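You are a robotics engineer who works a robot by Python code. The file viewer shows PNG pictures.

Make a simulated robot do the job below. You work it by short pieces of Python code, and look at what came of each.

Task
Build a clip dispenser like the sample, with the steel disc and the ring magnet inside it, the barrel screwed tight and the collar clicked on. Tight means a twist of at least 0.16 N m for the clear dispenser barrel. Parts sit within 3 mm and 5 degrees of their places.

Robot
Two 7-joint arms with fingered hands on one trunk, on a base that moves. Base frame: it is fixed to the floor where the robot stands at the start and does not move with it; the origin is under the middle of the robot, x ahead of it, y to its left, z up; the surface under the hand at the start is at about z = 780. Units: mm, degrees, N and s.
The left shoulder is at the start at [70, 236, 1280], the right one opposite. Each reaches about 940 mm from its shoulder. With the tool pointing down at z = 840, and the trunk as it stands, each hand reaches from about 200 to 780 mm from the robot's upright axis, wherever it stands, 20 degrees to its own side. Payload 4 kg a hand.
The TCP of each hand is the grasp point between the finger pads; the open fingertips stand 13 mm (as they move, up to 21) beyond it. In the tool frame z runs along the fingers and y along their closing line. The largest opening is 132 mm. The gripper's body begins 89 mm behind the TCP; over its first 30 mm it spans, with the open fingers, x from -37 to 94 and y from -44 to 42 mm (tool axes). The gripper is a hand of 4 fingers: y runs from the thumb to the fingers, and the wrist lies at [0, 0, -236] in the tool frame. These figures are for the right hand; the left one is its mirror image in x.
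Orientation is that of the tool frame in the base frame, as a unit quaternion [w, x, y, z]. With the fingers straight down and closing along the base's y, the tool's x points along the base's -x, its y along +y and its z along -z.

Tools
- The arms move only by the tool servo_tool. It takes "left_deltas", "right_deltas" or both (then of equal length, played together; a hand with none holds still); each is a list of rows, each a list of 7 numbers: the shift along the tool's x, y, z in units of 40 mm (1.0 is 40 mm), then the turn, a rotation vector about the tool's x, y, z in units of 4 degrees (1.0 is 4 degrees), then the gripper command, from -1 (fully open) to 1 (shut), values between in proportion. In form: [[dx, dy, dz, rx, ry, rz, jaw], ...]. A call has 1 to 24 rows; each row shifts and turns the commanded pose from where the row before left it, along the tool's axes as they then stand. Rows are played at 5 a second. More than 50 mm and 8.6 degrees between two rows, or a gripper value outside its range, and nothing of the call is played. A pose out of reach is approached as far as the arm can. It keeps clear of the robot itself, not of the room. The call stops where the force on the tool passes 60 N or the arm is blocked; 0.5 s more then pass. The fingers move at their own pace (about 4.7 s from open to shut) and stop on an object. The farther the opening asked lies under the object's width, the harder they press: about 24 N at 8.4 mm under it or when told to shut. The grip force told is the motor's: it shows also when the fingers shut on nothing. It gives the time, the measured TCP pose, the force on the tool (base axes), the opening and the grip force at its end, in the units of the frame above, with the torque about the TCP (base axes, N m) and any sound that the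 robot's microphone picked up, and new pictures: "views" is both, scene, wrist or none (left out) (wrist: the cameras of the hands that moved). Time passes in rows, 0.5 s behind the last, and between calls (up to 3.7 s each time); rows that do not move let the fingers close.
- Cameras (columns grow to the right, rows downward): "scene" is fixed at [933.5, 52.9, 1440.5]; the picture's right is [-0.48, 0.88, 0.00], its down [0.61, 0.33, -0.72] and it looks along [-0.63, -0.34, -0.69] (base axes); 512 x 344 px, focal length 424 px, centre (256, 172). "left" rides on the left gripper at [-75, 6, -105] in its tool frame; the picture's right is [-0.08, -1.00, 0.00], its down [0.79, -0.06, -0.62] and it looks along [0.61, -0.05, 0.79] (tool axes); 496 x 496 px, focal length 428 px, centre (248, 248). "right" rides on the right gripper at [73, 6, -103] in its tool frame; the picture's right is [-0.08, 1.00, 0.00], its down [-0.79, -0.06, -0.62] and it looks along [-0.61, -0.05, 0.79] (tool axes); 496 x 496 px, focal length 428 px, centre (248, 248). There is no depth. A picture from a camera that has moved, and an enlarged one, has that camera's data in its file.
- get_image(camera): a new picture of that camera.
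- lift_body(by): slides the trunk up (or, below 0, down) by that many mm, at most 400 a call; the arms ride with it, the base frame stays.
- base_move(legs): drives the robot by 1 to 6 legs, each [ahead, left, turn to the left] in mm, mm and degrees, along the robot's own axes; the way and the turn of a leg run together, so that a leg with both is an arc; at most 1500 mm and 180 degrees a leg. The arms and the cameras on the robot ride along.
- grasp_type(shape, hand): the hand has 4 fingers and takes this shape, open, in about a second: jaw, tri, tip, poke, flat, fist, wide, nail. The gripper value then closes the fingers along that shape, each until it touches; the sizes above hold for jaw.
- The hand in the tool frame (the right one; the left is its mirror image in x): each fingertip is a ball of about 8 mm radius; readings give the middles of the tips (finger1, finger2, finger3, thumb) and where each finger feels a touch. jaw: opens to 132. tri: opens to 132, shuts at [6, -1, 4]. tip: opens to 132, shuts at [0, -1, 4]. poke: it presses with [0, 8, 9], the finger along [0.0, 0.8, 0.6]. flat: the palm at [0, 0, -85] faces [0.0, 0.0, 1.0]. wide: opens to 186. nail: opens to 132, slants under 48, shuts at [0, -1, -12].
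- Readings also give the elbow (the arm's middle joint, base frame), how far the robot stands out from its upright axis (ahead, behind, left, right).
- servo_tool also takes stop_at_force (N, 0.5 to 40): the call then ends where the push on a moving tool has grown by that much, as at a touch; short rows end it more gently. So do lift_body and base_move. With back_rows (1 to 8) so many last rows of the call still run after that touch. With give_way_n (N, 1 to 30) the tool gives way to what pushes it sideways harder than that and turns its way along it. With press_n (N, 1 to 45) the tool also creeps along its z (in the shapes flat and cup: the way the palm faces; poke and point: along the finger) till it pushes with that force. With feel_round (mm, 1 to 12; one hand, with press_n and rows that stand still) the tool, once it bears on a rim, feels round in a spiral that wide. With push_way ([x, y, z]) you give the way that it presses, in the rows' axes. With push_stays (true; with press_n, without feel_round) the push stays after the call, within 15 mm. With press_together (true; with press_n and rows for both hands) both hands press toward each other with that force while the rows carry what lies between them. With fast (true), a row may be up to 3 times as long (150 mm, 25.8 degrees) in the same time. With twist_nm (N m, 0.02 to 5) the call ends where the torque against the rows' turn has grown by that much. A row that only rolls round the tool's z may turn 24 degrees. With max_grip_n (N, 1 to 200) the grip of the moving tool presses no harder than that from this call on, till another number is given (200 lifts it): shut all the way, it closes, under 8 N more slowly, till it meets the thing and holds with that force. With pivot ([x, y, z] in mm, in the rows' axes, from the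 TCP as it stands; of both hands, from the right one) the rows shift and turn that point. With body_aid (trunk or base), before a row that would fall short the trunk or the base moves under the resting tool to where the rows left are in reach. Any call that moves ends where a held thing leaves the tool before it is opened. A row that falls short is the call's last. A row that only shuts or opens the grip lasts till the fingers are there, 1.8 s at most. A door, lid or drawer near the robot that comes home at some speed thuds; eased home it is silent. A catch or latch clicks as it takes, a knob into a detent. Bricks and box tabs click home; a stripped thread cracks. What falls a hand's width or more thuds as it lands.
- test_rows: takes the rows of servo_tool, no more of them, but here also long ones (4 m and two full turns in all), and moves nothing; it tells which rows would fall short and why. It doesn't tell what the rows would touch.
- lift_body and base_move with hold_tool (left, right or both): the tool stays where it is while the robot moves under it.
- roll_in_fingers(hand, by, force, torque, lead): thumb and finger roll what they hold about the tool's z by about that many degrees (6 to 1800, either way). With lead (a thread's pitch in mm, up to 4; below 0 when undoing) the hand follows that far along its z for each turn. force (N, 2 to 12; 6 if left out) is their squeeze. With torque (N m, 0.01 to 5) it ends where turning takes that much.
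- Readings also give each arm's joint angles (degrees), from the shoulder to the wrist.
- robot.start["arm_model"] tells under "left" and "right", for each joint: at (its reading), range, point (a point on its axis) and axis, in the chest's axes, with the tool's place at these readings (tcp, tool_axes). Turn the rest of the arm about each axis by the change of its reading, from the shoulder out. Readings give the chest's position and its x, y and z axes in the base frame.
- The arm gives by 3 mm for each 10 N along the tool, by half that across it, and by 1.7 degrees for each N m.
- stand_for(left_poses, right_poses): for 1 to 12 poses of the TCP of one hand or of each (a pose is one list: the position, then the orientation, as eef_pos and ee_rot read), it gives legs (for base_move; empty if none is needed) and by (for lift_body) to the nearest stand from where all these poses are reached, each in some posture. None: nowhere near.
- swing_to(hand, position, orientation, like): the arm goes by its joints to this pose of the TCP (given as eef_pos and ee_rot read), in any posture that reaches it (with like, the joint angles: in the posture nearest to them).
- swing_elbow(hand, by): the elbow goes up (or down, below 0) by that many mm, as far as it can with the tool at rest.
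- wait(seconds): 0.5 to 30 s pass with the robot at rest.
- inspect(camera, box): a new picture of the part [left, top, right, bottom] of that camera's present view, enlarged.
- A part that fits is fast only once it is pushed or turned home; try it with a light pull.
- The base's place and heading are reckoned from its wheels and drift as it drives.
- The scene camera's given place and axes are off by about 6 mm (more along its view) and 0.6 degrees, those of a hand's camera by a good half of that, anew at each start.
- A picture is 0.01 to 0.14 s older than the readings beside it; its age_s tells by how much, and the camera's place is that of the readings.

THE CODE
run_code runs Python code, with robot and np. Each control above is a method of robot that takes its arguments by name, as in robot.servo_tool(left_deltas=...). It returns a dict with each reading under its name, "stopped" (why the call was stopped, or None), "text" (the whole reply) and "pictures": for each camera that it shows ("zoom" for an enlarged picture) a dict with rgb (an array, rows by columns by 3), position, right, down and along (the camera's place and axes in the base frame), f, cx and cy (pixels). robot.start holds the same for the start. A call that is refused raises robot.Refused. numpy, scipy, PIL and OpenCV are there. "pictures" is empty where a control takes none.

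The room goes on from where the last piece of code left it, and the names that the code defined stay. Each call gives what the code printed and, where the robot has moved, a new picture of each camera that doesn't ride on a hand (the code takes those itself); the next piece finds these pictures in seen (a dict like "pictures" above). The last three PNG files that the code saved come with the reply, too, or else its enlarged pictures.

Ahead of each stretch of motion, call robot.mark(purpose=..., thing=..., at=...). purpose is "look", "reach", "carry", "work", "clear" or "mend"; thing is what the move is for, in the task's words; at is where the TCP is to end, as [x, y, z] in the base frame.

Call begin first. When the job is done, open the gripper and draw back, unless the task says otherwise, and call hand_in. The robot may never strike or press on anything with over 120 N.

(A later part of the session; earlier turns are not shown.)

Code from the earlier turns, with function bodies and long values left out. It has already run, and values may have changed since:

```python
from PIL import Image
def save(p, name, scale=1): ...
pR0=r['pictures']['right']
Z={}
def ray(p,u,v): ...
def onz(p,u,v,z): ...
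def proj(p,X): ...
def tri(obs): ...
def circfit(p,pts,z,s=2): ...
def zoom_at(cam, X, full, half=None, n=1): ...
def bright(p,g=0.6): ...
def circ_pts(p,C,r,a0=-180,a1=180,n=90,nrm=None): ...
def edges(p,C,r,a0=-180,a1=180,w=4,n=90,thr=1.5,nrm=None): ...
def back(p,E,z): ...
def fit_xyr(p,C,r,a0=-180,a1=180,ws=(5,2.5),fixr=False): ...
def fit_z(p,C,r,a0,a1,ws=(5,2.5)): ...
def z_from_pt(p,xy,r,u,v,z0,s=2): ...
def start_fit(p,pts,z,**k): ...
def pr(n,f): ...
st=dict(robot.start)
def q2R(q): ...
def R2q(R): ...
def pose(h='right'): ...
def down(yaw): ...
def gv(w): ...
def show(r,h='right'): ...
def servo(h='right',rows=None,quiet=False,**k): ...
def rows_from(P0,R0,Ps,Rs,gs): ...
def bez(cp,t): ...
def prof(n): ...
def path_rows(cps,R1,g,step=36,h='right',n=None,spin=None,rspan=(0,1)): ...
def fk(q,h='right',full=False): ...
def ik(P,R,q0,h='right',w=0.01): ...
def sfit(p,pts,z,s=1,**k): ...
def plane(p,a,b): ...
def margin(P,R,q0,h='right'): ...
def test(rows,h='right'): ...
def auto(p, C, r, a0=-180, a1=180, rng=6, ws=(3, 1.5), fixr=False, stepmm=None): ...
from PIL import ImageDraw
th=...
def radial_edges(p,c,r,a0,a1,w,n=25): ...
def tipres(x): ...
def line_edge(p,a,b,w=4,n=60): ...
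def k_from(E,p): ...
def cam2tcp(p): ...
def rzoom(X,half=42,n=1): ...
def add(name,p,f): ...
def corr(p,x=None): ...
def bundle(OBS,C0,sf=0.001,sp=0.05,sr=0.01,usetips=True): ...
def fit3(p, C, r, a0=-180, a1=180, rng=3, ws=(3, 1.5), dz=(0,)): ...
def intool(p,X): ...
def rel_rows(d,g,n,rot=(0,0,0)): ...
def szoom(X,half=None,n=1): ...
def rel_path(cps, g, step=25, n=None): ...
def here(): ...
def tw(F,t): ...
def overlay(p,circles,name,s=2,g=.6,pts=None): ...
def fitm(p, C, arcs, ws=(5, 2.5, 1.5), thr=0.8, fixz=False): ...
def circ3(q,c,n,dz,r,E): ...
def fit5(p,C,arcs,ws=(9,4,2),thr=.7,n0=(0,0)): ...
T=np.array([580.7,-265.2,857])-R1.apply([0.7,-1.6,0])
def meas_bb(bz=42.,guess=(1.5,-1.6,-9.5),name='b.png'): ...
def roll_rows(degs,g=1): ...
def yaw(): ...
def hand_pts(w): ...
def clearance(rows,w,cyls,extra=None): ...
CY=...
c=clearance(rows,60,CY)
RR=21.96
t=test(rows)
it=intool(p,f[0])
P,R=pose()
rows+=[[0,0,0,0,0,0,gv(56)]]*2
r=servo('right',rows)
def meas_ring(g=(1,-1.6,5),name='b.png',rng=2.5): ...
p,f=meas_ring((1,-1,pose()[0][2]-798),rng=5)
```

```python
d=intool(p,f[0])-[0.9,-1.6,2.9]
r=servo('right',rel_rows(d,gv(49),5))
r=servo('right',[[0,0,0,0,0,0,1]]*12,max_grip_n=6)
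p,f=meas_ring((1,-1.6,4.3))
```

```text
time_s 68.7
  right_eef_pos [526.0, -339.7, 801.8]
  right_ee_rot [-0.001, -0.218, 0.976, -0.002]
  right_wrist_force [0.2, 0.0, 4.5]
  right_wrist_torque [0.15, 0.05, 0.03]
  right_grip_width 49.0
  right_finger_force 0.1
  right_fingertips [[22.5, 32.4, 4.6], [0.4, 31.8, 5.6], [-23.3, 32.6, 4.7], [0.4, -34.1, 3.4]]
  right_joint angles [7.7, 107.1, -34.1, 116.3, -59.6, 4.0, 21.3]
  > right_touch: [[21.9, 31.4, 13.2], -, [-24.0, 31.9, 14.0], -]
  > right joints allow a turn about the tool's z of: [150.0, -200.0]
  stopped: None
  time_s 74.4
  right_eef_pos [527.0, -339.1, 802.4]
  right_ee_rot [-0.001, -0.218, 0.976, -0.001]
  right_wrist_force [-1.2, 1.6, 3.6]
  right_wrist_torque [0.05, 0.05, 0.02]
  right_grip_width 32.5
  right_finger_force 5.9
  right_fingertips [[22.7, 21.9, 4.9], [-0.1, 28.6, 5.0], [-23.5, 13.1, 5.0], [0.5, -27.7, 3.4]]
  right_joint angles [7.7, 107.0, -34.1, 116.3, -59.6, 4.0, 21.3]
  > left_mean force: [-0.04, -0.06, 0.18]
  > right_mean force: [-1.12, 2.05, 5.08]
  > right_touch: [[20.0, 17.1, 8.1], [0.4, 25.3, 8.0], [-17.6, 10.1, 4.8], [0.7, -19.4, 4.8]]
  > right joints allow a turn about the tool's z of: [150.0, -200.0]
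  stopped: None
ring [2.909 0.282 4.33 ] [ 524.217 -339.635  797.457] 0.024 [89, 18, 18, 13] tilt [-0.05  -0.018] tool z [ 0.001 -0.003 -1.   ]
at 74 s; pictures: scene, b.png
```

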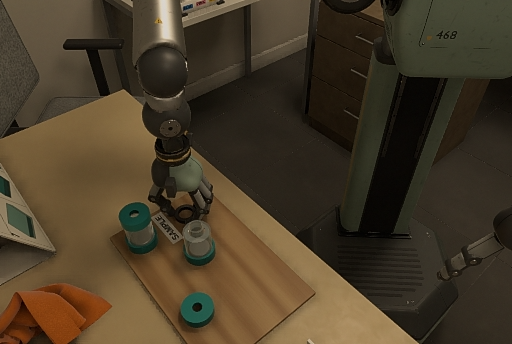

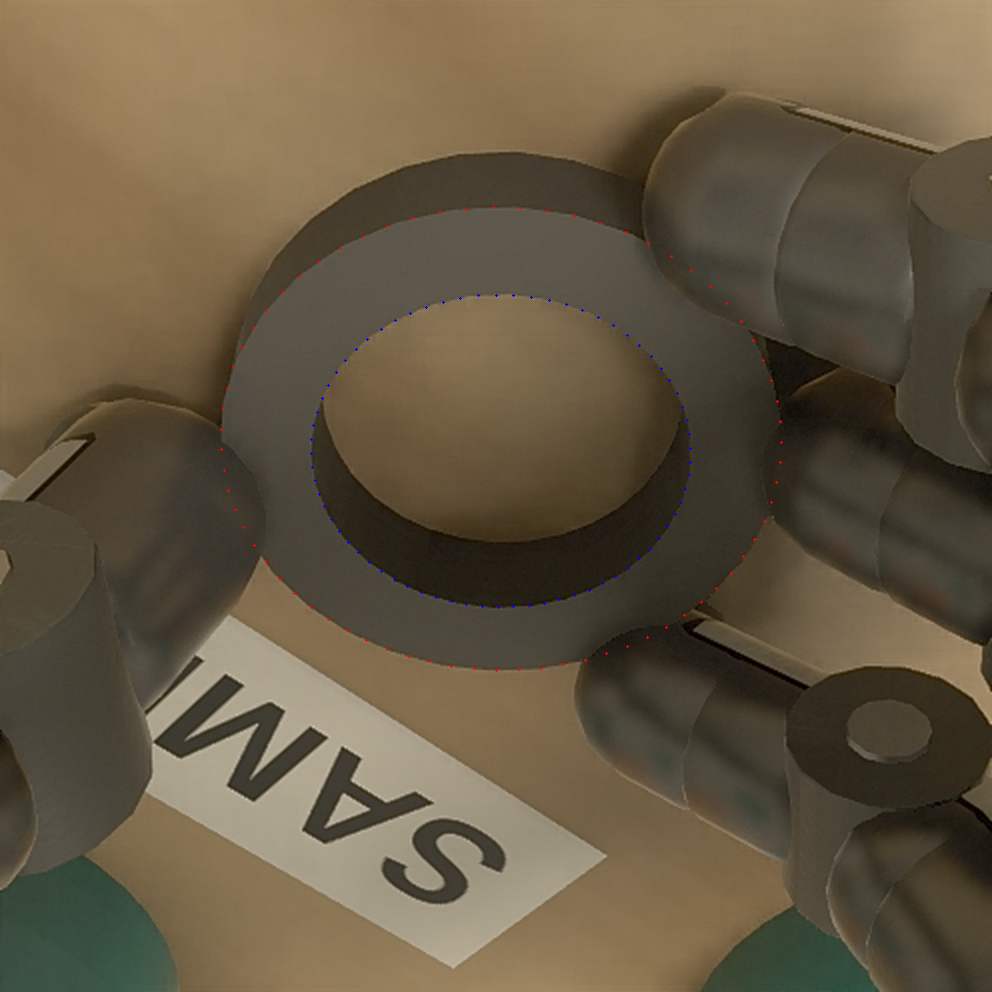

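```python
robot.mark(purpose='carry',thing='ring magnet',at=[584,-261,867])
r=servo('right',[[0,0,-z/40,0,0,0,1] for z in (0.9,0.9,0.5,0.4,1.5,4,5,3)])
p,f=meas_ring((2.5,-.8,4.6)); it=intool(p,f[0])
assert r['stopped'] is None and abs(it[2]-4.3)<1.2 and np.degrees(np.linalg.norm(f[4][:2]))<3 and f[2]<.05
P,R=pose(); T=np.array([584.0,-262.7,867.7+5+8.9])-R.apply(it)
rows=path_rows([[P[0],P[1],900],[P[0]+5,P[1]+15,912],[T[0],T[1],905],T],None,1,step=20); t=test(rows); print(len(rows),t); assert 'every row' in t
ex=np.array([[it[0]+18*np.cos(a),it[1]+18*np.sin(a),9,5.5] for a in np.linspace(0,6.28,16)])
c=clearance(rows,40,CY,ex); print(c); assert min(min(v) for v in c.values())>=3
r=servo('right',rows)
p,f=meas_ring(it)
save(bright(szoom([584,-263,865])),'a.png',2)
```

```text
time_s 76.3
  right_eef_pos [525.4, -339.8, 816.5]
  right_ee_rot [0.0, -0.217, 0.976, -0.003]
  right_wrist_force [0.2, -0.1, 0.1]
  right_wrist_torque [-0.01, -0.03, -0.02]
  right_grip_width 23.9
  right_finger_force 0.1
  right_fingertips [[23.3, 17.7, 4.8], [-0.4, 25.3, 5.2], [-22.7, 9.4, 4.8], [0.1, -22.3, 2.5]]
  right_joint angles [9.0, 109.0, -34.1, 117.4, -60.0, 5.6, 22.0]
  > right joints allow a turn about the tool's z of: [150.0, -200.0]
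  > stopped in row 8 (right hand): the held thing left the tool; the commanded pose is now the measured one
  stopped: stopped in row 8 (right hand): the held thing left the tool; the commanded pose is now the measured one
ring [ 3.242 -3.838  2.278] [ 524.176 -344.522  814.426] 0.099 [37, 7, 8, 4] tilt [-0.366 -2.803] tool z [ 0.002 -0.006 -1.   ]
Traceback (most recent call last):
  File "code43", line 5, in <module>
    assert r['stopped'] is None and abs(it[2]-4.3)<1.2 and np.degrees(np.linalg.norm(f[4][:2]))<3 and f[2]<.05
           ^^^^^^^^^^^^^^^^^^^^^^^^^^^^^^^^^^^^^^^^^^^^^^^^^^^^^^^^^^^^^^^^^^^^^^^^^^^^^^^^^^^^^^^^^^^^^^^^^^^
AssertionError
at 77 s; pictures: scene, b.png
```

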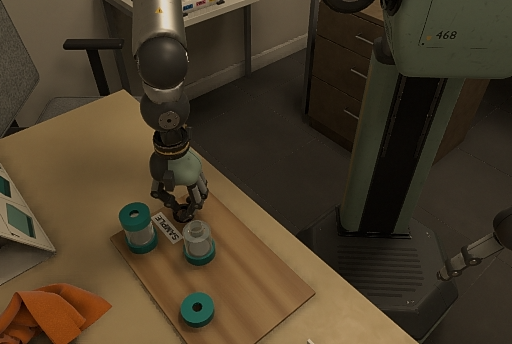

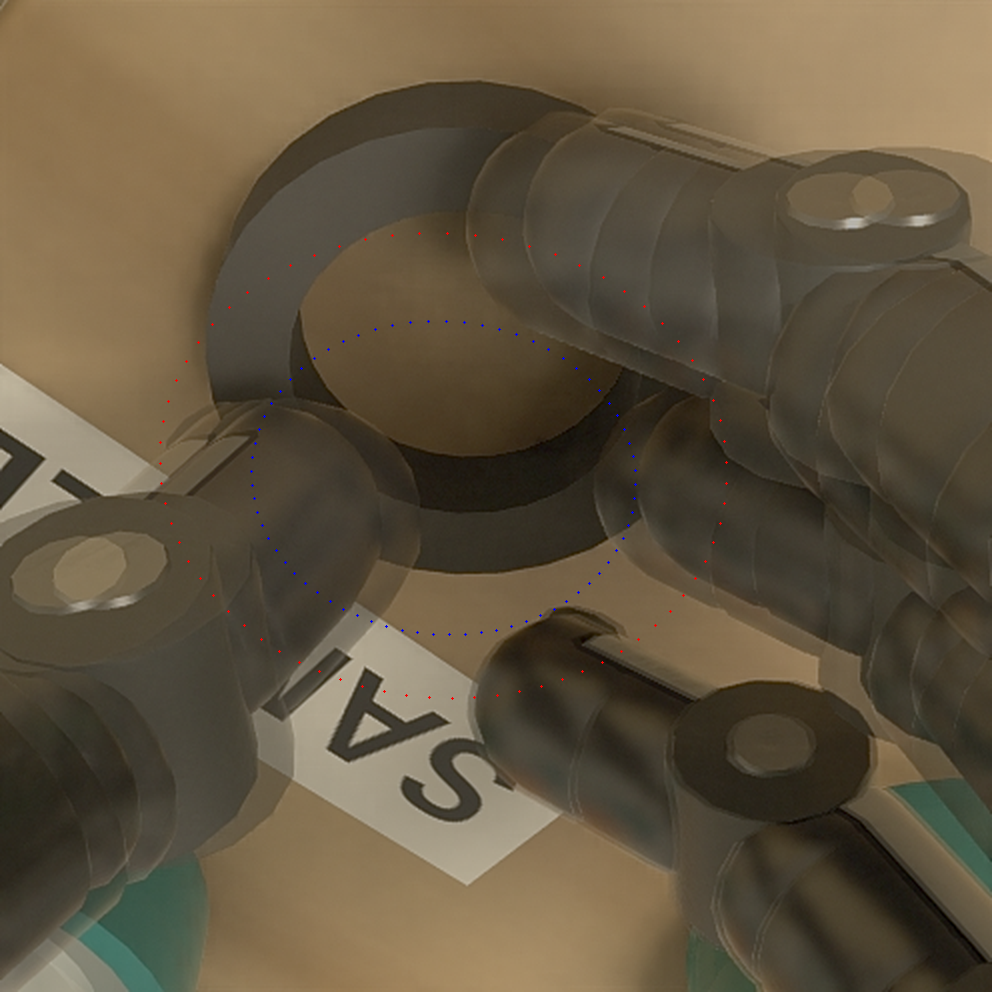

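```python
robot.mark(purpose='mend',thing='ring magnet',at=[526,-340,795])
r=servo('right',rel_rows([0,0,-8],gv(50),2),quiet=True)
r=robot.grasp_type(shape='nail',hand='right'); st.update(r); show(r)
r=servo('right',[[0,0,0,0,0,0,gv(48)]]*8)
F=here(); save(bright(F),'a.png',2)
p,f=meas_ring((1,-1,pose()[0][2]-798),rng=5)
save(bright(szoom([525,-341,830],half=70)),'c.png',2)
```

```text
time_s 78.8
  right_eef_pos [526.4, -341.1, 825.2]
  right_ee_rot [0.0, -0.217, 0.976, -0.003]
  right_wrist_force [-0.6, -0.4, -0.5]
  right_wrist_torque [0.03, 0.01, 0.05]
  right_grip_width 131.6
  right_finger_force 0.1
  right_fingertips [[23.3, 98.3, -8.1], [0.7, 72.6, 5.9], [-23.2, 97.4, -8.5], [-0.1, -71.8, 5.2]]
  right_joint angles [9.7, 110.0, -33.8, 117.9, -60.5, 6.6, 22.3]
  stopped: None
  time_s 82.3
  right_eef_pos [526.5, -341.1, 825.1]
  right_ee_rot [0.0, -0.217, 0.976, -0.003]
  right_wrist_force [0.1, 0.8, 0.1]
  right_wrist_torque [-0.01, 0.02, -0.02]
  right_grip_width 48.6
  right_finger_force 0.0
  right_fingertips [[23.5, 100.7, -11.0], [0.0, 32.1, -11.5], [-22.5, 98.1, -7.8], [0.2, -33.2, -11.5]]
  right_joint angles [9.7, 110.0, -33.8, 117.9, -60.5, 6.6, 22.3]
  > left_mean force: [0.06, 0.0, 0.01]
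  > right_mean force: [-0.09, -0.03, 0.08]
  > right joints allow a turn about the tool's z of: [150.0, -200.0]
  stopped: None
ring [ 3.628 -2.808 27.691] [ 522.722 -344.455  797.909] 0.021 [90, 18, 18, 13] tilt [-0.091 -0.029] tool z [ 0.002 -0.005 -1.   ]
at 82 s; pictures: scene, a.png, b.png, c.png
```

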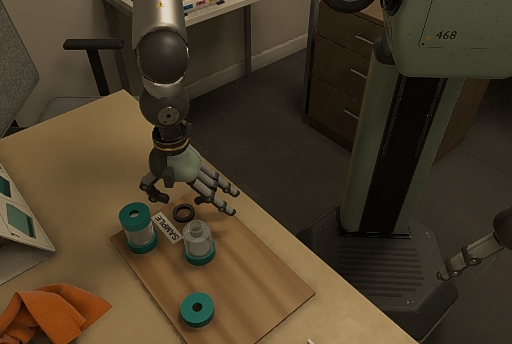

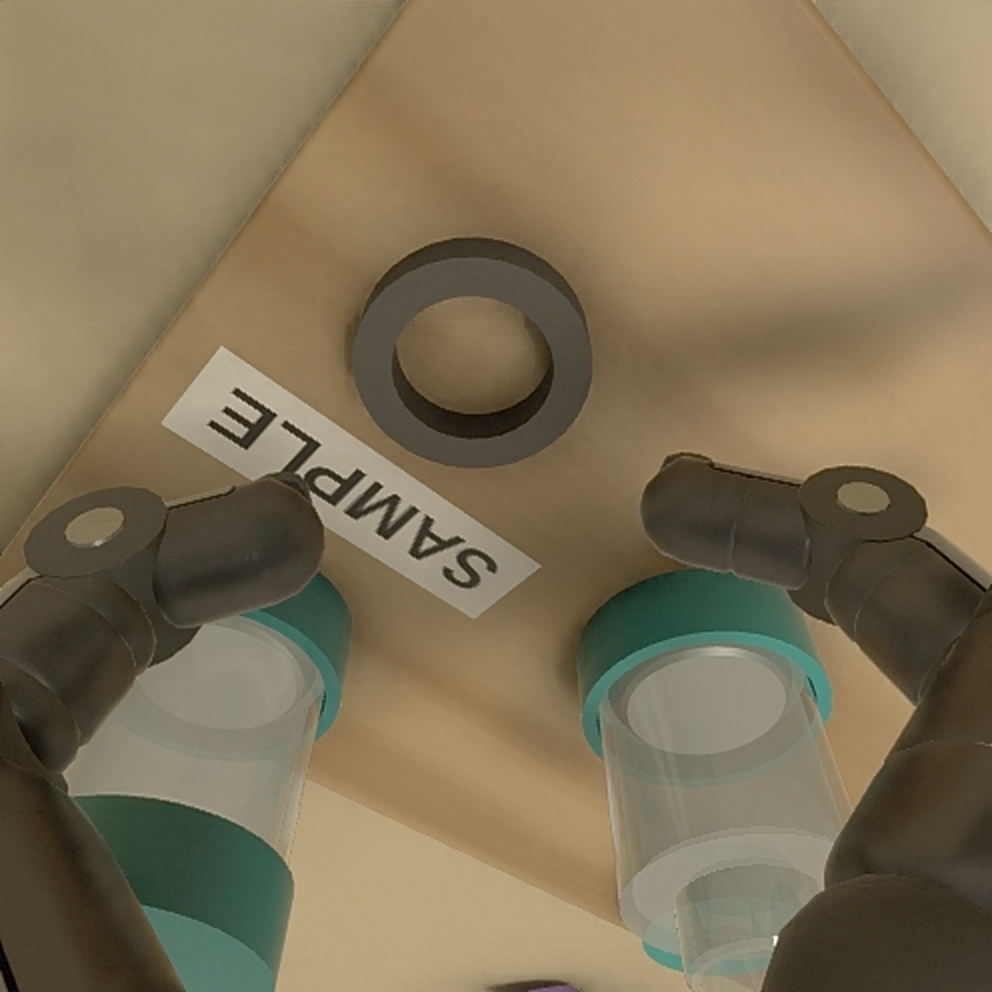

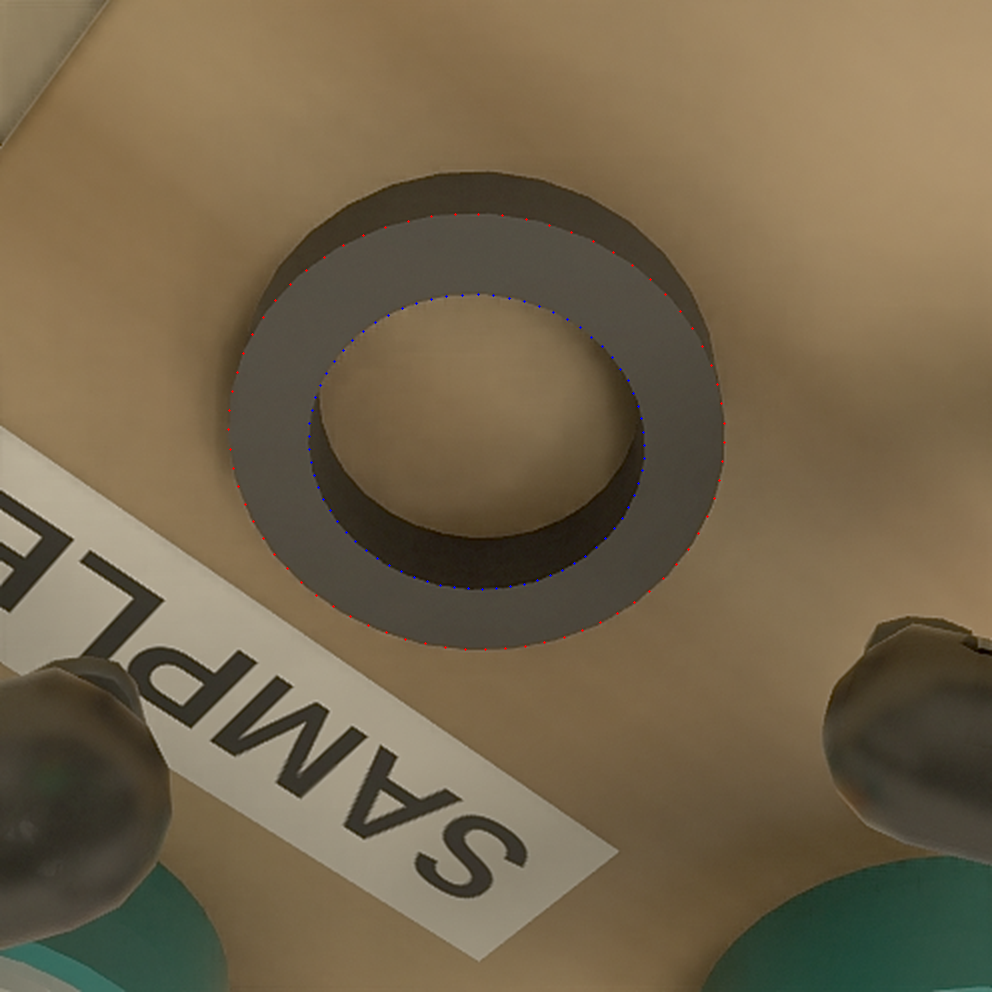

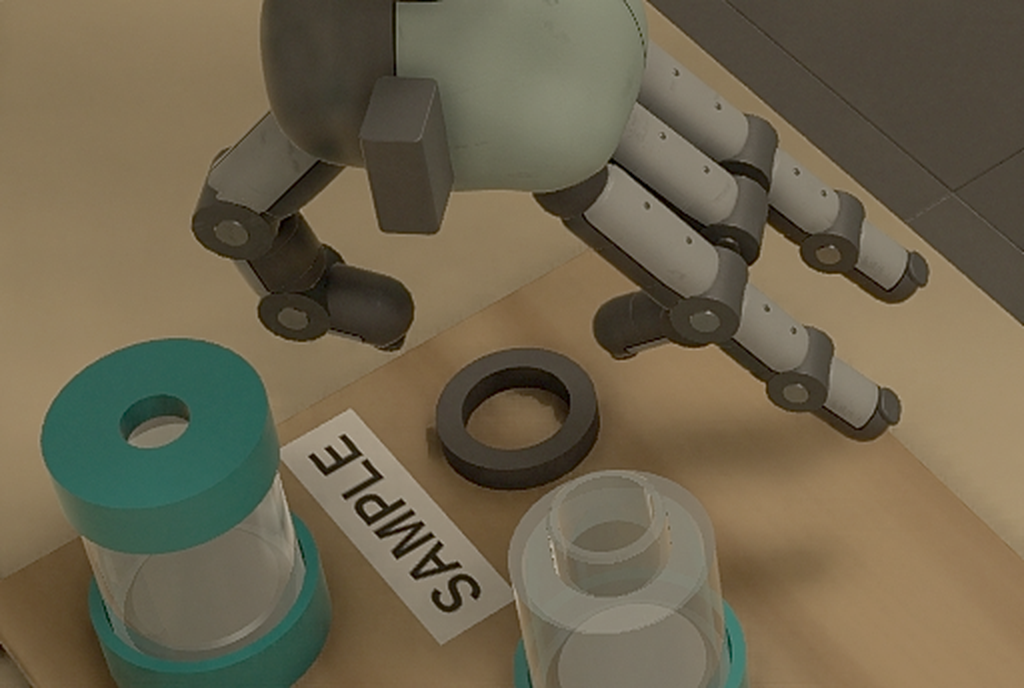

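```python
F=here(); ps=szoom([525,-341,830],half=70)
def on_tool_x(p,u,v,x):
    o,d=ray(corr(p),u,v); o=intool(F,o); d=F['R'].inv().apply(d); return o+d*(x-o[0])/d[0]
print('thumb distal',on_tool_x(F,95/2,527/2,10),on_tool_x(ps,293/2,318/2,-10),'thumb mid',on_tool_x(ps,232/2,233/2,-10))
print('finger distal',on_tool_x(F,862/2,496/2,10))
print('nail thumb',on_tool_x(F,303/2,478/2,0),on_tool_x(F,290/2,473/2,3),'nail finger',on_tool_x(F,667/2,458/2,0),on_tool_x(F,685/2,453/2,3))
q=corr(Z['barrel']); e1=onz(q,432/2,0,789); e2=onz(q,1010/2,556/2,789); e0=onz(corr(pR0),737/2,156/2,789); print(e0,e1,e2)
tdir=(e2-e0)/np.linalg.norm(e2-e0); nin=np.array([tdir[1],-tdir[0],0])
for yw in (25,32,36,40,44):
    R=down(yw); C=np.array([523.,-342.5,789])
    print(yw,'finger3 inside board by',round((C+R.apply([-23,98,0])-e0)@nin,1),'sample',R.inv().apply(np.array([615,-373,789])-C),'assy',R.inv().apply(np.array([584,-262,789])-C))
print(st['right_fingertips'])
```

```text
thumb distal [ 10.    -53.657 -19.583] [-10.    -53.718 -20.901] thumb mid [-10.    -64.086 -52.16 ]
finger distal [ 10.     50.05  -21.983]
nail thumb [  0.    -30.659   2.768] [  3.    -31.666   0.227] nail finger [ 0.    28.986  2.509] [ 3.    31.169 -0.536]
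[ 431.728 -359.692  789.   ] [ 508.635 -164.862  789.   ] [555.259 -45.101 789.   ]
25 finger3 inside board by 23.5 sample [-70.49  -66.523   0.   ] assy [-89.306  47.178   0.   ]
32 finger3 inside board by 13.7 sample [-61.858 -74.618   0.   ] assy [-94.389  35.943   0.   ]
36 finger3 inside board by 8.5 sample [-56.502 -78.751   0.   ] assy [-96.667  29.271   0.   ]
40 finger3 inside board by 3.6 sample [-50.871 -82.501   0.   ] assy [-98.473  22.457   0.   ]
44 finger3 inside board by -0.9 sample [-44.992 -85.848   0.   ] assy [-99.8    15.533   0.   ]
[[23.5, 100.7, -11.0], [0.0, 32.1, -11.5], [-22.5, 98.1, -7.8], [0.2, -33.2, -11.5]]
at 82 s; pictures: 242_zoom.png
```

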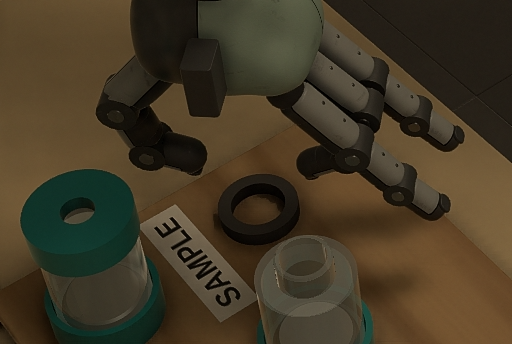

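```python
def grid_overlay(p,t,name,x=0,s=2):
    q=corr(p); im=Image.fromarray((255*(np.asarray(p['rgb'])/255)**.5).astype(np.uint8)); im=im.resize((im.width*s,im.height*s),Image.LANCZOS); d=ImageDraw.Draw(im)
    for dy in range(-12,13,2):
        for dz in range(-10,15,2):
            u=proj(q,tw(F,[x,t[1]+dy,t[2]+dz]))[0]*s; rr=2.5 if (dy==0 and dz==0) else 1.2
            d.ellipse([u[0]-rr,u[1]-rr,u[0]+rr,u[1]+rr],fill=(255,0,0) if (dy==0 or dz in(0,10)) else (0,0,255))
    X=tw(F,t); v=X-q['position']; v/=np.linalg.norm(v); a=np.cross(v,[0,0,1]);a/=np.linalg.norm(a);b=np.cross(v,a)
    for u in proj(q,X+8.3*(np.outer(np.cos(th),a)+np.outer(np.sin(th),b)))*s: d.ellipse([u[0]-1,u[1]-1,u[0]+1,u[1]+1],fill=(0,255,0))
    im.save(name)
th=np.linspace(0,2*np.pi,60)
t=np.array(st['right_fingertips'])
grid_overlay(rzoom(tw(F,t[3]+[0,0,3]),55,n=3),t[3],'a.png')
grid_overlay(rzoom(tw(F,t[1]+[0,0,3]),55,n=3),t[1],'b.png')
ps=szoom(tw(F,[0,-5,-10]),n=4); ps2=szoom(tw(F,[0,90,-10]),n=4)
Image.fromarray((255*(np.vstack([ps['rgb'],ps2['rgb']])/255)**.5).astype(np.uint8)).resize((1024,1376),Image.LANCZOS).save('c.png')
```

```text
at 82 s; pictures: a.png, b.png, c.png
```

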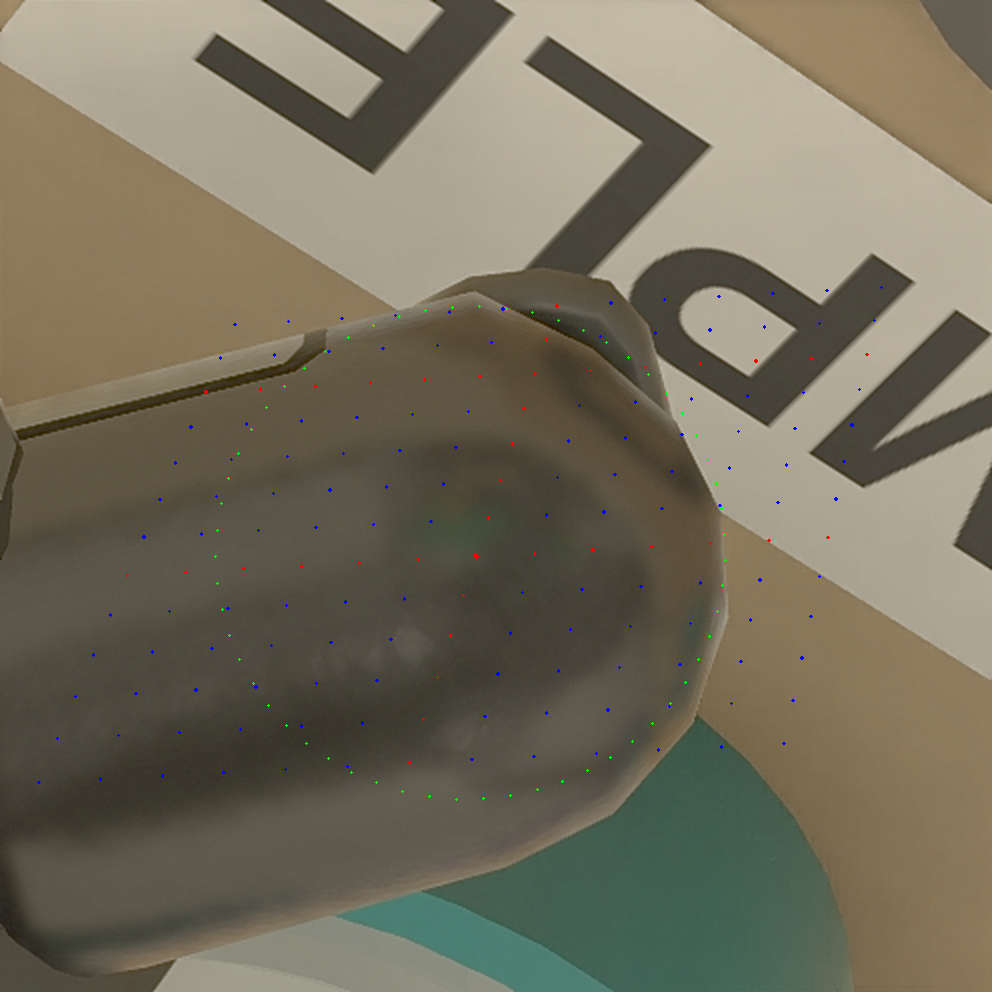

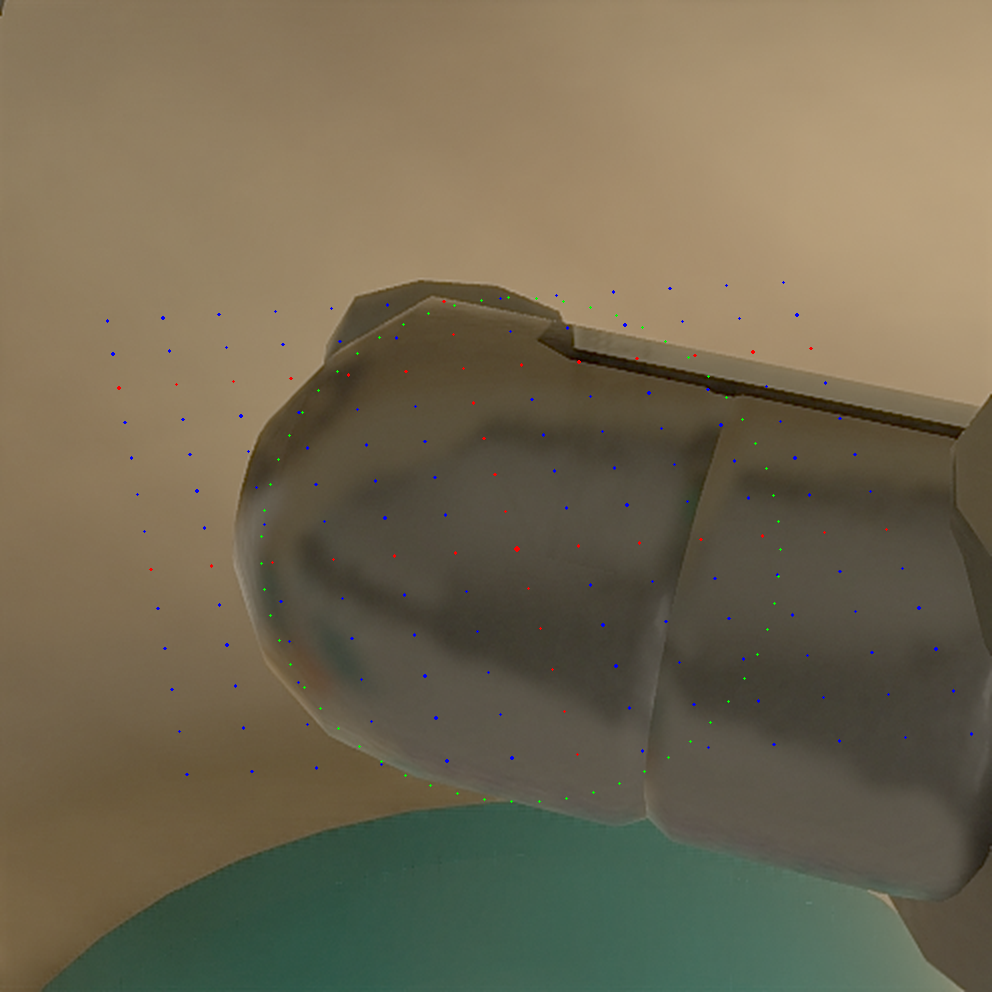

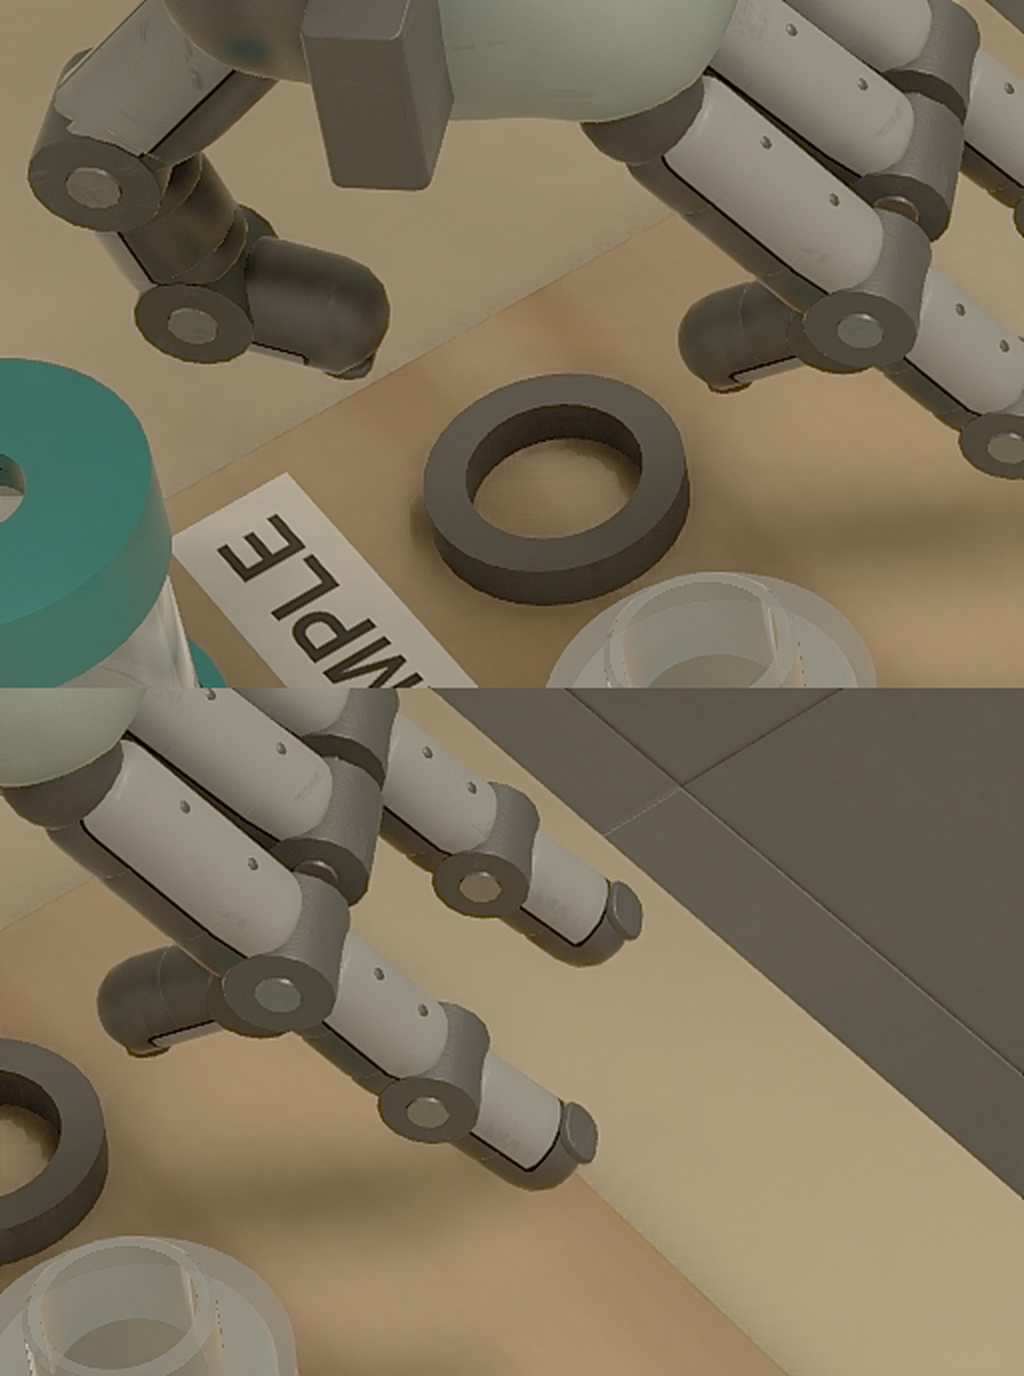

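```python
bias=np.array([0.7,-1.7,0])
P,R=pose(); R1=down(47)
X=P+R.apply(np.array([3.63,-2.81,27.69])-bias)
T=X-R1.apply(np.array([0.65,-1.0,-8.3])-bias); print(X,T)
rows=path_rows([T+[0,0,30],T+[0,0,20],T],R1,gv(48),step=7,rspan=(0,.55)); t=test(rows); print(len(rows),t); assert 'every row' in t
robot.mark(purpose='reach',thing='ring magnet',at=[float(x) for x in T])
r=servo('right',rows,stop_at_force=3)
p,f=meas_ring((.65,-1,-8.3))
save(bright(szoom([525,-341,810],half=70)),'c.png',2)
```

```text
[ 524.352 -343.509  797.421] [ 524.83  -344.023  789.121]
8 every row is in reach
right fingertips at the last pose, as now bent (base frame): [[434.0, -292.0, 800.0], [500.0, -322.0, 800.0], [468.0, -260.0, 797.0], [548.0, -366.0, 801.0]]
  time_s 84.5
  right_eef_pos [523.7, -343.0, 789.4]
  right_ee_rot [-0.002, -0.4, 0.916, 0.001]
  right_wrist_force [-0.6, 0.3, -1.1]
  right_wrist_torque [-0.02, 0.0, 0.02]
  right_grip_width 48.6
  right_finger_force 0.0
  right_fingertips [[23.5, 100.7, -11.0], [0.0, 32.1, -11.5], [-22.5, 98.1, -7.8], [0.2, -33.2, -11.5]]
  right_joint angles [5.2, 107.1, -34.7, 115.6, -56.7, 3.5, -1.1]
  > right joints allow a turn about the tool's z of: [170.0, -180.0]
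  stopped: None
ring [ 1.09  -0.567 -9.026] [ 523.697 -344.258  797.677] 0.027 [90, 17, 18, 13] tilt [-0.081 -0.014] tool z [-0.002  0.001 -1.   ]
at 85 s; pictures: scene, b.png, c.png
```

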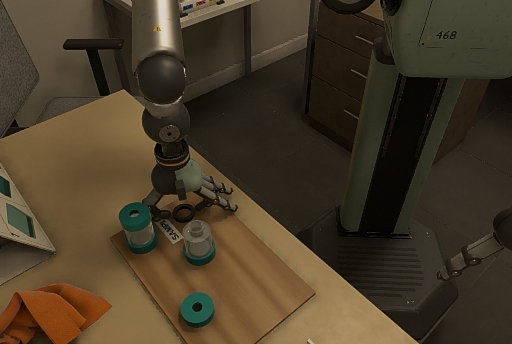

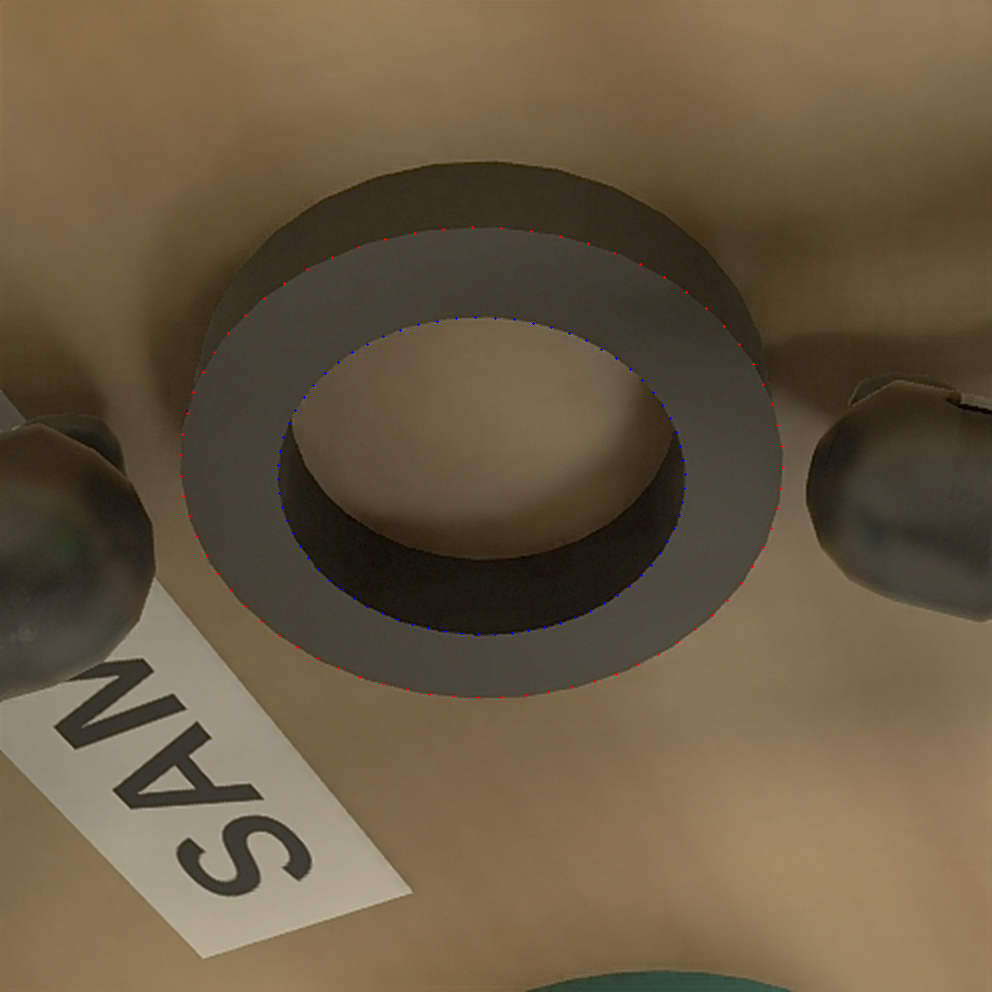

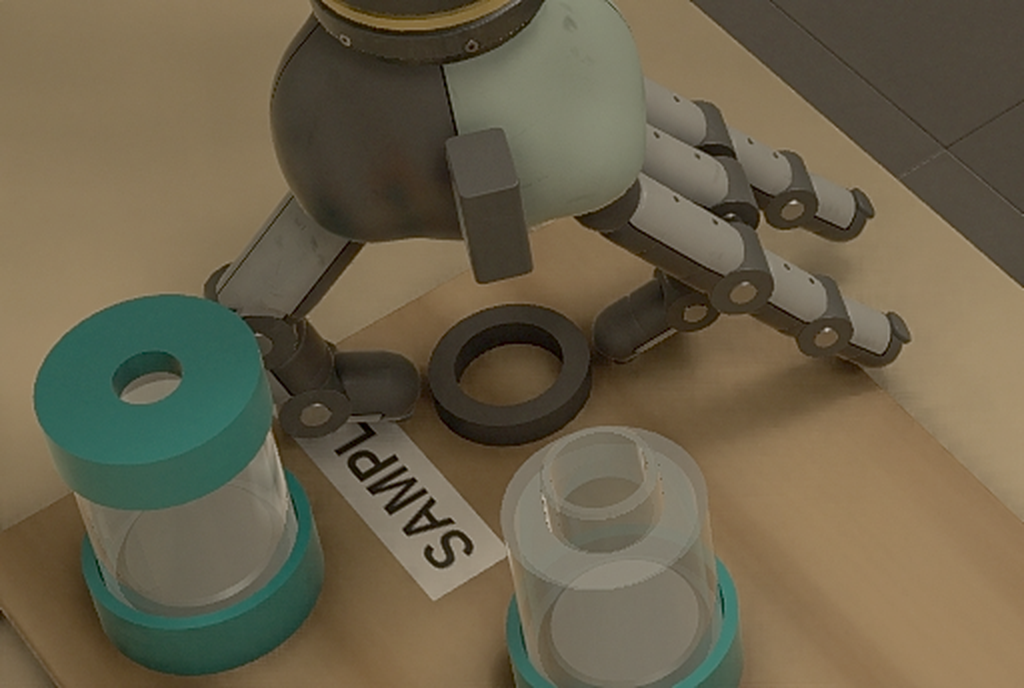

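```python
g=gv(48)
r=servo('right',[[0.45/40,0.4/40,1.2/40,0,0,0,g]]+[[0,0,0,0,0,0,g]]*4,press_n=3,max_grip_n=5)
p,f=meas_ring((.65,-1,-11))
r=servo('right',[[0,0,0,0,0,0,1]]*7,press_n=3,max_grip_n=5)
p,f=meas_ring((.65,-1,-11))
save(bright(szoom([525,-341,800],n=3),.5),'c.png',2)
```

```text
time_s 85.8
  right_eef_pos [521.4, -343.0, 785.0]
  right_ee_rot [-0.002, -0.4, 0.916, 0.001]
  right_wrist_force [-1.0, 0.4, 3.4]
  right_wrist_torque [0.03, 0.02, 0.03]
  right_grip_width 48.6
  right_finger_force 0.0
  right_fingertips [[23.5, 100.7, -11.0], [0.2, 30.7, -11.1], [-22.2, 101.3, -11.1], [0.2, -33.2, -11.5]]
  right_joint angles [5.0, 106.8, -35.0, 115.5, -56.4, 3.1, -1.3]
  > left_mean force: [-0.07, 0.11, -0.15]
  > right_mean force: [-0.35, -0.36, 1.89]
  > right_touch: [-, [-1.0, 27.7, -2.6], -, [-1.0, -27.7, -3.0]]
  > right joints allow a turn about the tool's z of: [170.0, -180.0]
  stopped: None
ring [  0.321  -1.247 -12.596] [ 523.097 -342.858  798.088] 0.02 [90, 17, 18, 12] tilt [-0.084  0.005] tool z [-0.001  0.001 -1.   ]
  time_s 88.0
  right_eef_pos [522.2, -343.1, 785.0]
  right_ee_rot [-0.002, -0.401, 0.916, 0.002]
  right_wrist_force [-1.2, 1.7, 2.8]
  right_wrist_torque [0.11, 0.03, 0.06]
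  right_grip_width 40.2
  right_finger_force 4.8
  right_fingertips [[22.1, 88.7, -2.3], [-0.8, 28.2, -10.9], [-23.7, 95.7, -7.1], [0.1, -29.8, -11.8]]
  right_joint angles [5.0, 106.8, -35.0, 115.4, -56.3, 3.3, -1.5]
  > left_mean force: [-0.01, -0.03, -0.23]
  > right_mean force: [-1.05, 0.79, 3.19]
  > right_touch: [[22.9, 89.5, 5.3], [-0.4, 21.8, -11.2], [-25.0, 92.4, -2.1], [0.3, -23.2, -9.0]]
  > right joints allow a turn about the tool's z of: [170.0, -180.0]
  stopped: None
ring [  0.528  -0.989 -12.869] [ 522.152 -343.581  797.159] 0.024 [90, 17, 18, 13] tilt [ 0.227 -0.289] tool z [-0.004  0.004 -1.   ]
at 88 s; pictures: scene, b.png, c.png
```

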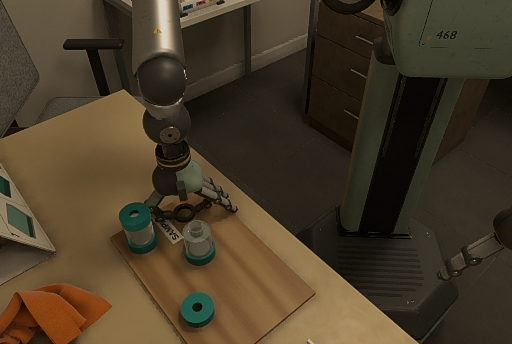

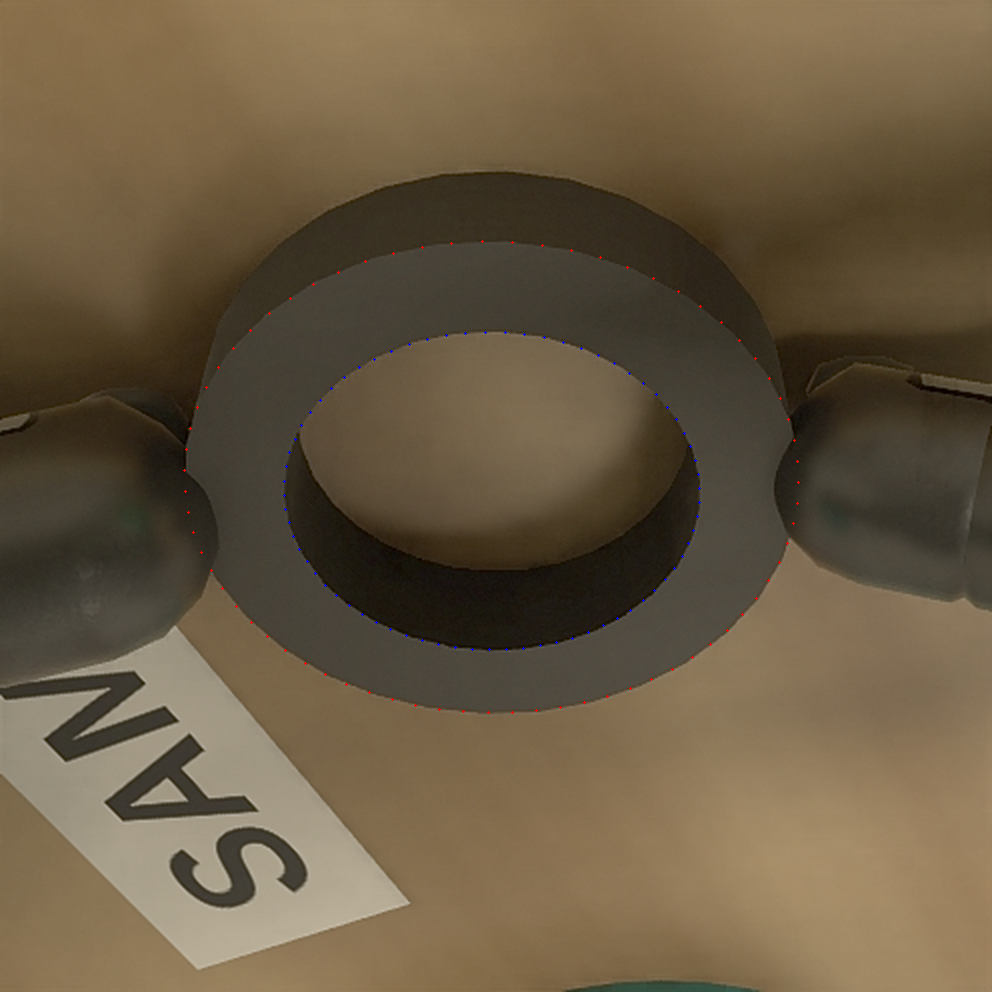

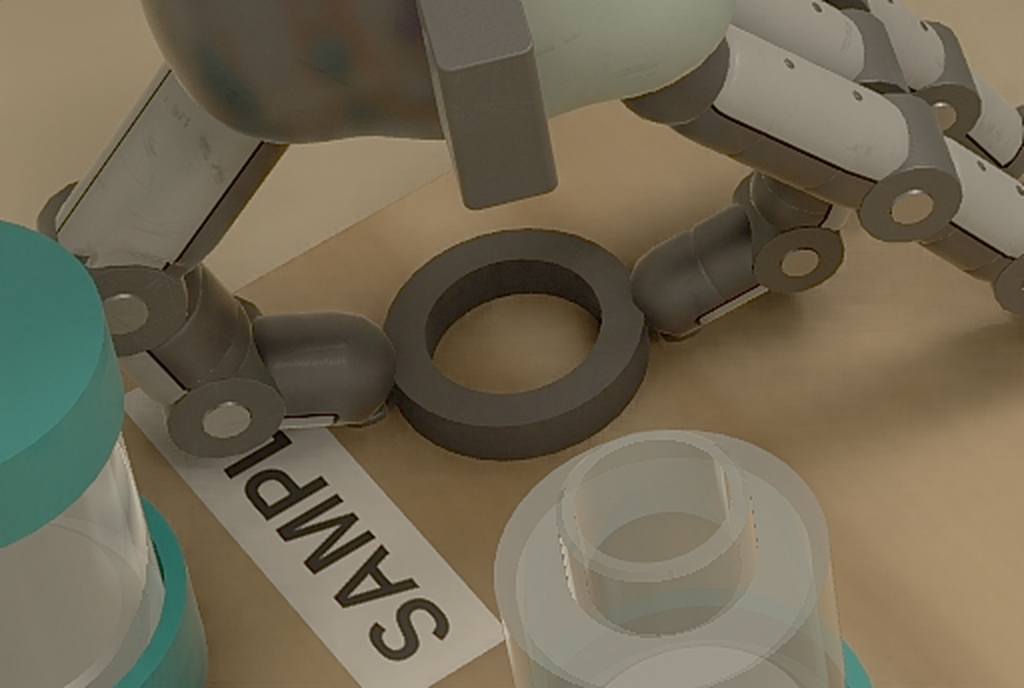

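```python
robot.mark(purpose='carry',thing='ring magnet',at=[584,-262,850])
r=servo('right',[[0,0,-z/40,0,0,0,1] for z in (4,8,8)])
p,f=meas_ring((.55,-1,-12.8)); it=intool(p,f[0])
assert r['stopped'] is None and abs(it[2]+12.8)<1.0 and np.degrees(np.linalg.norm(f[4][:2]))<3 and f[2]<.05
P,R=pose(); T=np.array([584.0,-262.2,867.7+5+8.9])-R.apply(it-bias)
rows=path_rows([[P[0],P[1],885],[P[0]+5,P[1]+15,897],[T[0],T[1],890],T],None,1,step=16); t=test(rows); print(len(rows),t); assert 'every row' in t
hand_jaw=hand_pts
def hand_pts(w):
    tp=np.array(st['right_fingertips']); pts=[]
    for ch in ([tp[3],[0,-52,-20],[0,-63,-52],[0,-35,-88]],[tp[1],[0,48,-21],[0,58,-50],[0,35,-88]],[tp[0],[23,35,-88]],[tp[2],[-23,35,-88]]):
        ch=np.array(ch,float)
        for a,b in zip(ch[:-1],ch[1:]):
            for t in np.linspace(0,1,6): pts.append([*(a+(b-a)*t),9.5])
    return np.array(pts)
ex=np.array([[it[0]+18*np.cos(a),it[1]+18*np.sin(a),it[2]+4.5,5.5] for a in np.linspace(0,6.28,16)])
c=clearance(rows,40,CY,ex); print(c); assert min(min(v) for v in c.values())>=3
r=servo('right',rows)
p,f=meas_ring(it)
save(bright(szoom([584,-263,865])),'a.png',2)
```

```text
time_s 89.0
  right_eef_pos [521.6, -344.3, 805.6]
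  right_ee_rot [0.0, -0.4, 0.917, 0.0]
  right_wrist_force [0.2, -0.2, -0.3]
  right_wrist_torque [0.0, -0.01, 0.01]
  right_grip_width 39.9
  right_finger_force 5.0
  right_fingertips [[22.5, 86.9, 0.1], [-0.8, 28.2, -10.9], [-23.1, 82.9, 1.2], [0.1, -29.8, -11.8]]
  right_joint angles [6.8, 109.5, -35.1, 117.1, -56.9, 5.3, -0.3]
  > right_touch: [-, [0.6, 22.5, -10.7], -, [0.2, -21.8, -12.3]]
  > right joints allow a turn about the tool's z of: [170.0, -180.0]
  stopped: None
ring [  0.525  -0.902 -12.748] [ 522.016 -344.114  817.926] 0.023 [90, 16, 17, 13] tilt [ 0.244 -0.217] tool z [-0.001  0.001 -1.   ]
13 every row is in reach
right fingertips at the last pose, as now bent (base frame): [[507.0, -221.0, 867.0], [565.0, -244.0, 878.0], [540.0, -189.0, 866.0], [608.0, -283.0, 879.0]]
{'barrel': [54, 54, 53, 51, 48, 45, 41, 37, 35, 33, 27, 21, 16], 'neck': [63, 65, 64, 61, 56, 48, 39, 29, 22, 19, 14, 8, 4], 'base': [51, 53, 59, 66, 73, 78, 80, 80, 80, 76, 71, 65, 61], 'sample': [12, 12, 14, 15, 17, 21, 25, 28, 31, 34, 39, 42, 41]}
  time_s 91.9
  right_eef_pos [587.1, -262.0, 867.9]
  right_ee_rot [0.001, -0.4, 0.917, 0.0]
  right_wrist_force [0.2, -0.2, -0.5]
  right_wrist_torque [0.01, -0.02, 0.01]
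  right_grip_width 39.9
  right_finger_force 4.8
  right_fingertips [[23.4, 86.4, 0.4], [-0.8, 28.2, -10.9], [-23.1, 82.0, 2.1], [0.1, -29.8, -11.8]]
  right_joint angles [-23.1, 114.9, 5.6, 111.7, -63.4, 14.1, 9.8]
  > right_touch: [-, [-0.8, 22.1, -10.8], -, [-0.3, -22.0, -11.6]]
  > right joints allow a turn about the tool's z of: [160.0, -190.0]
  stopped: None
ring [  0.499  -0.905 -12.704] [ 586.085 -263.532  880.455] 0.028 [90, 16, 18, 13] tilt [ 0.111 -0.377] tool z [ 0.     0.003 -1.   ]
at 92 s; pictures: scene, b.png, a.png
```

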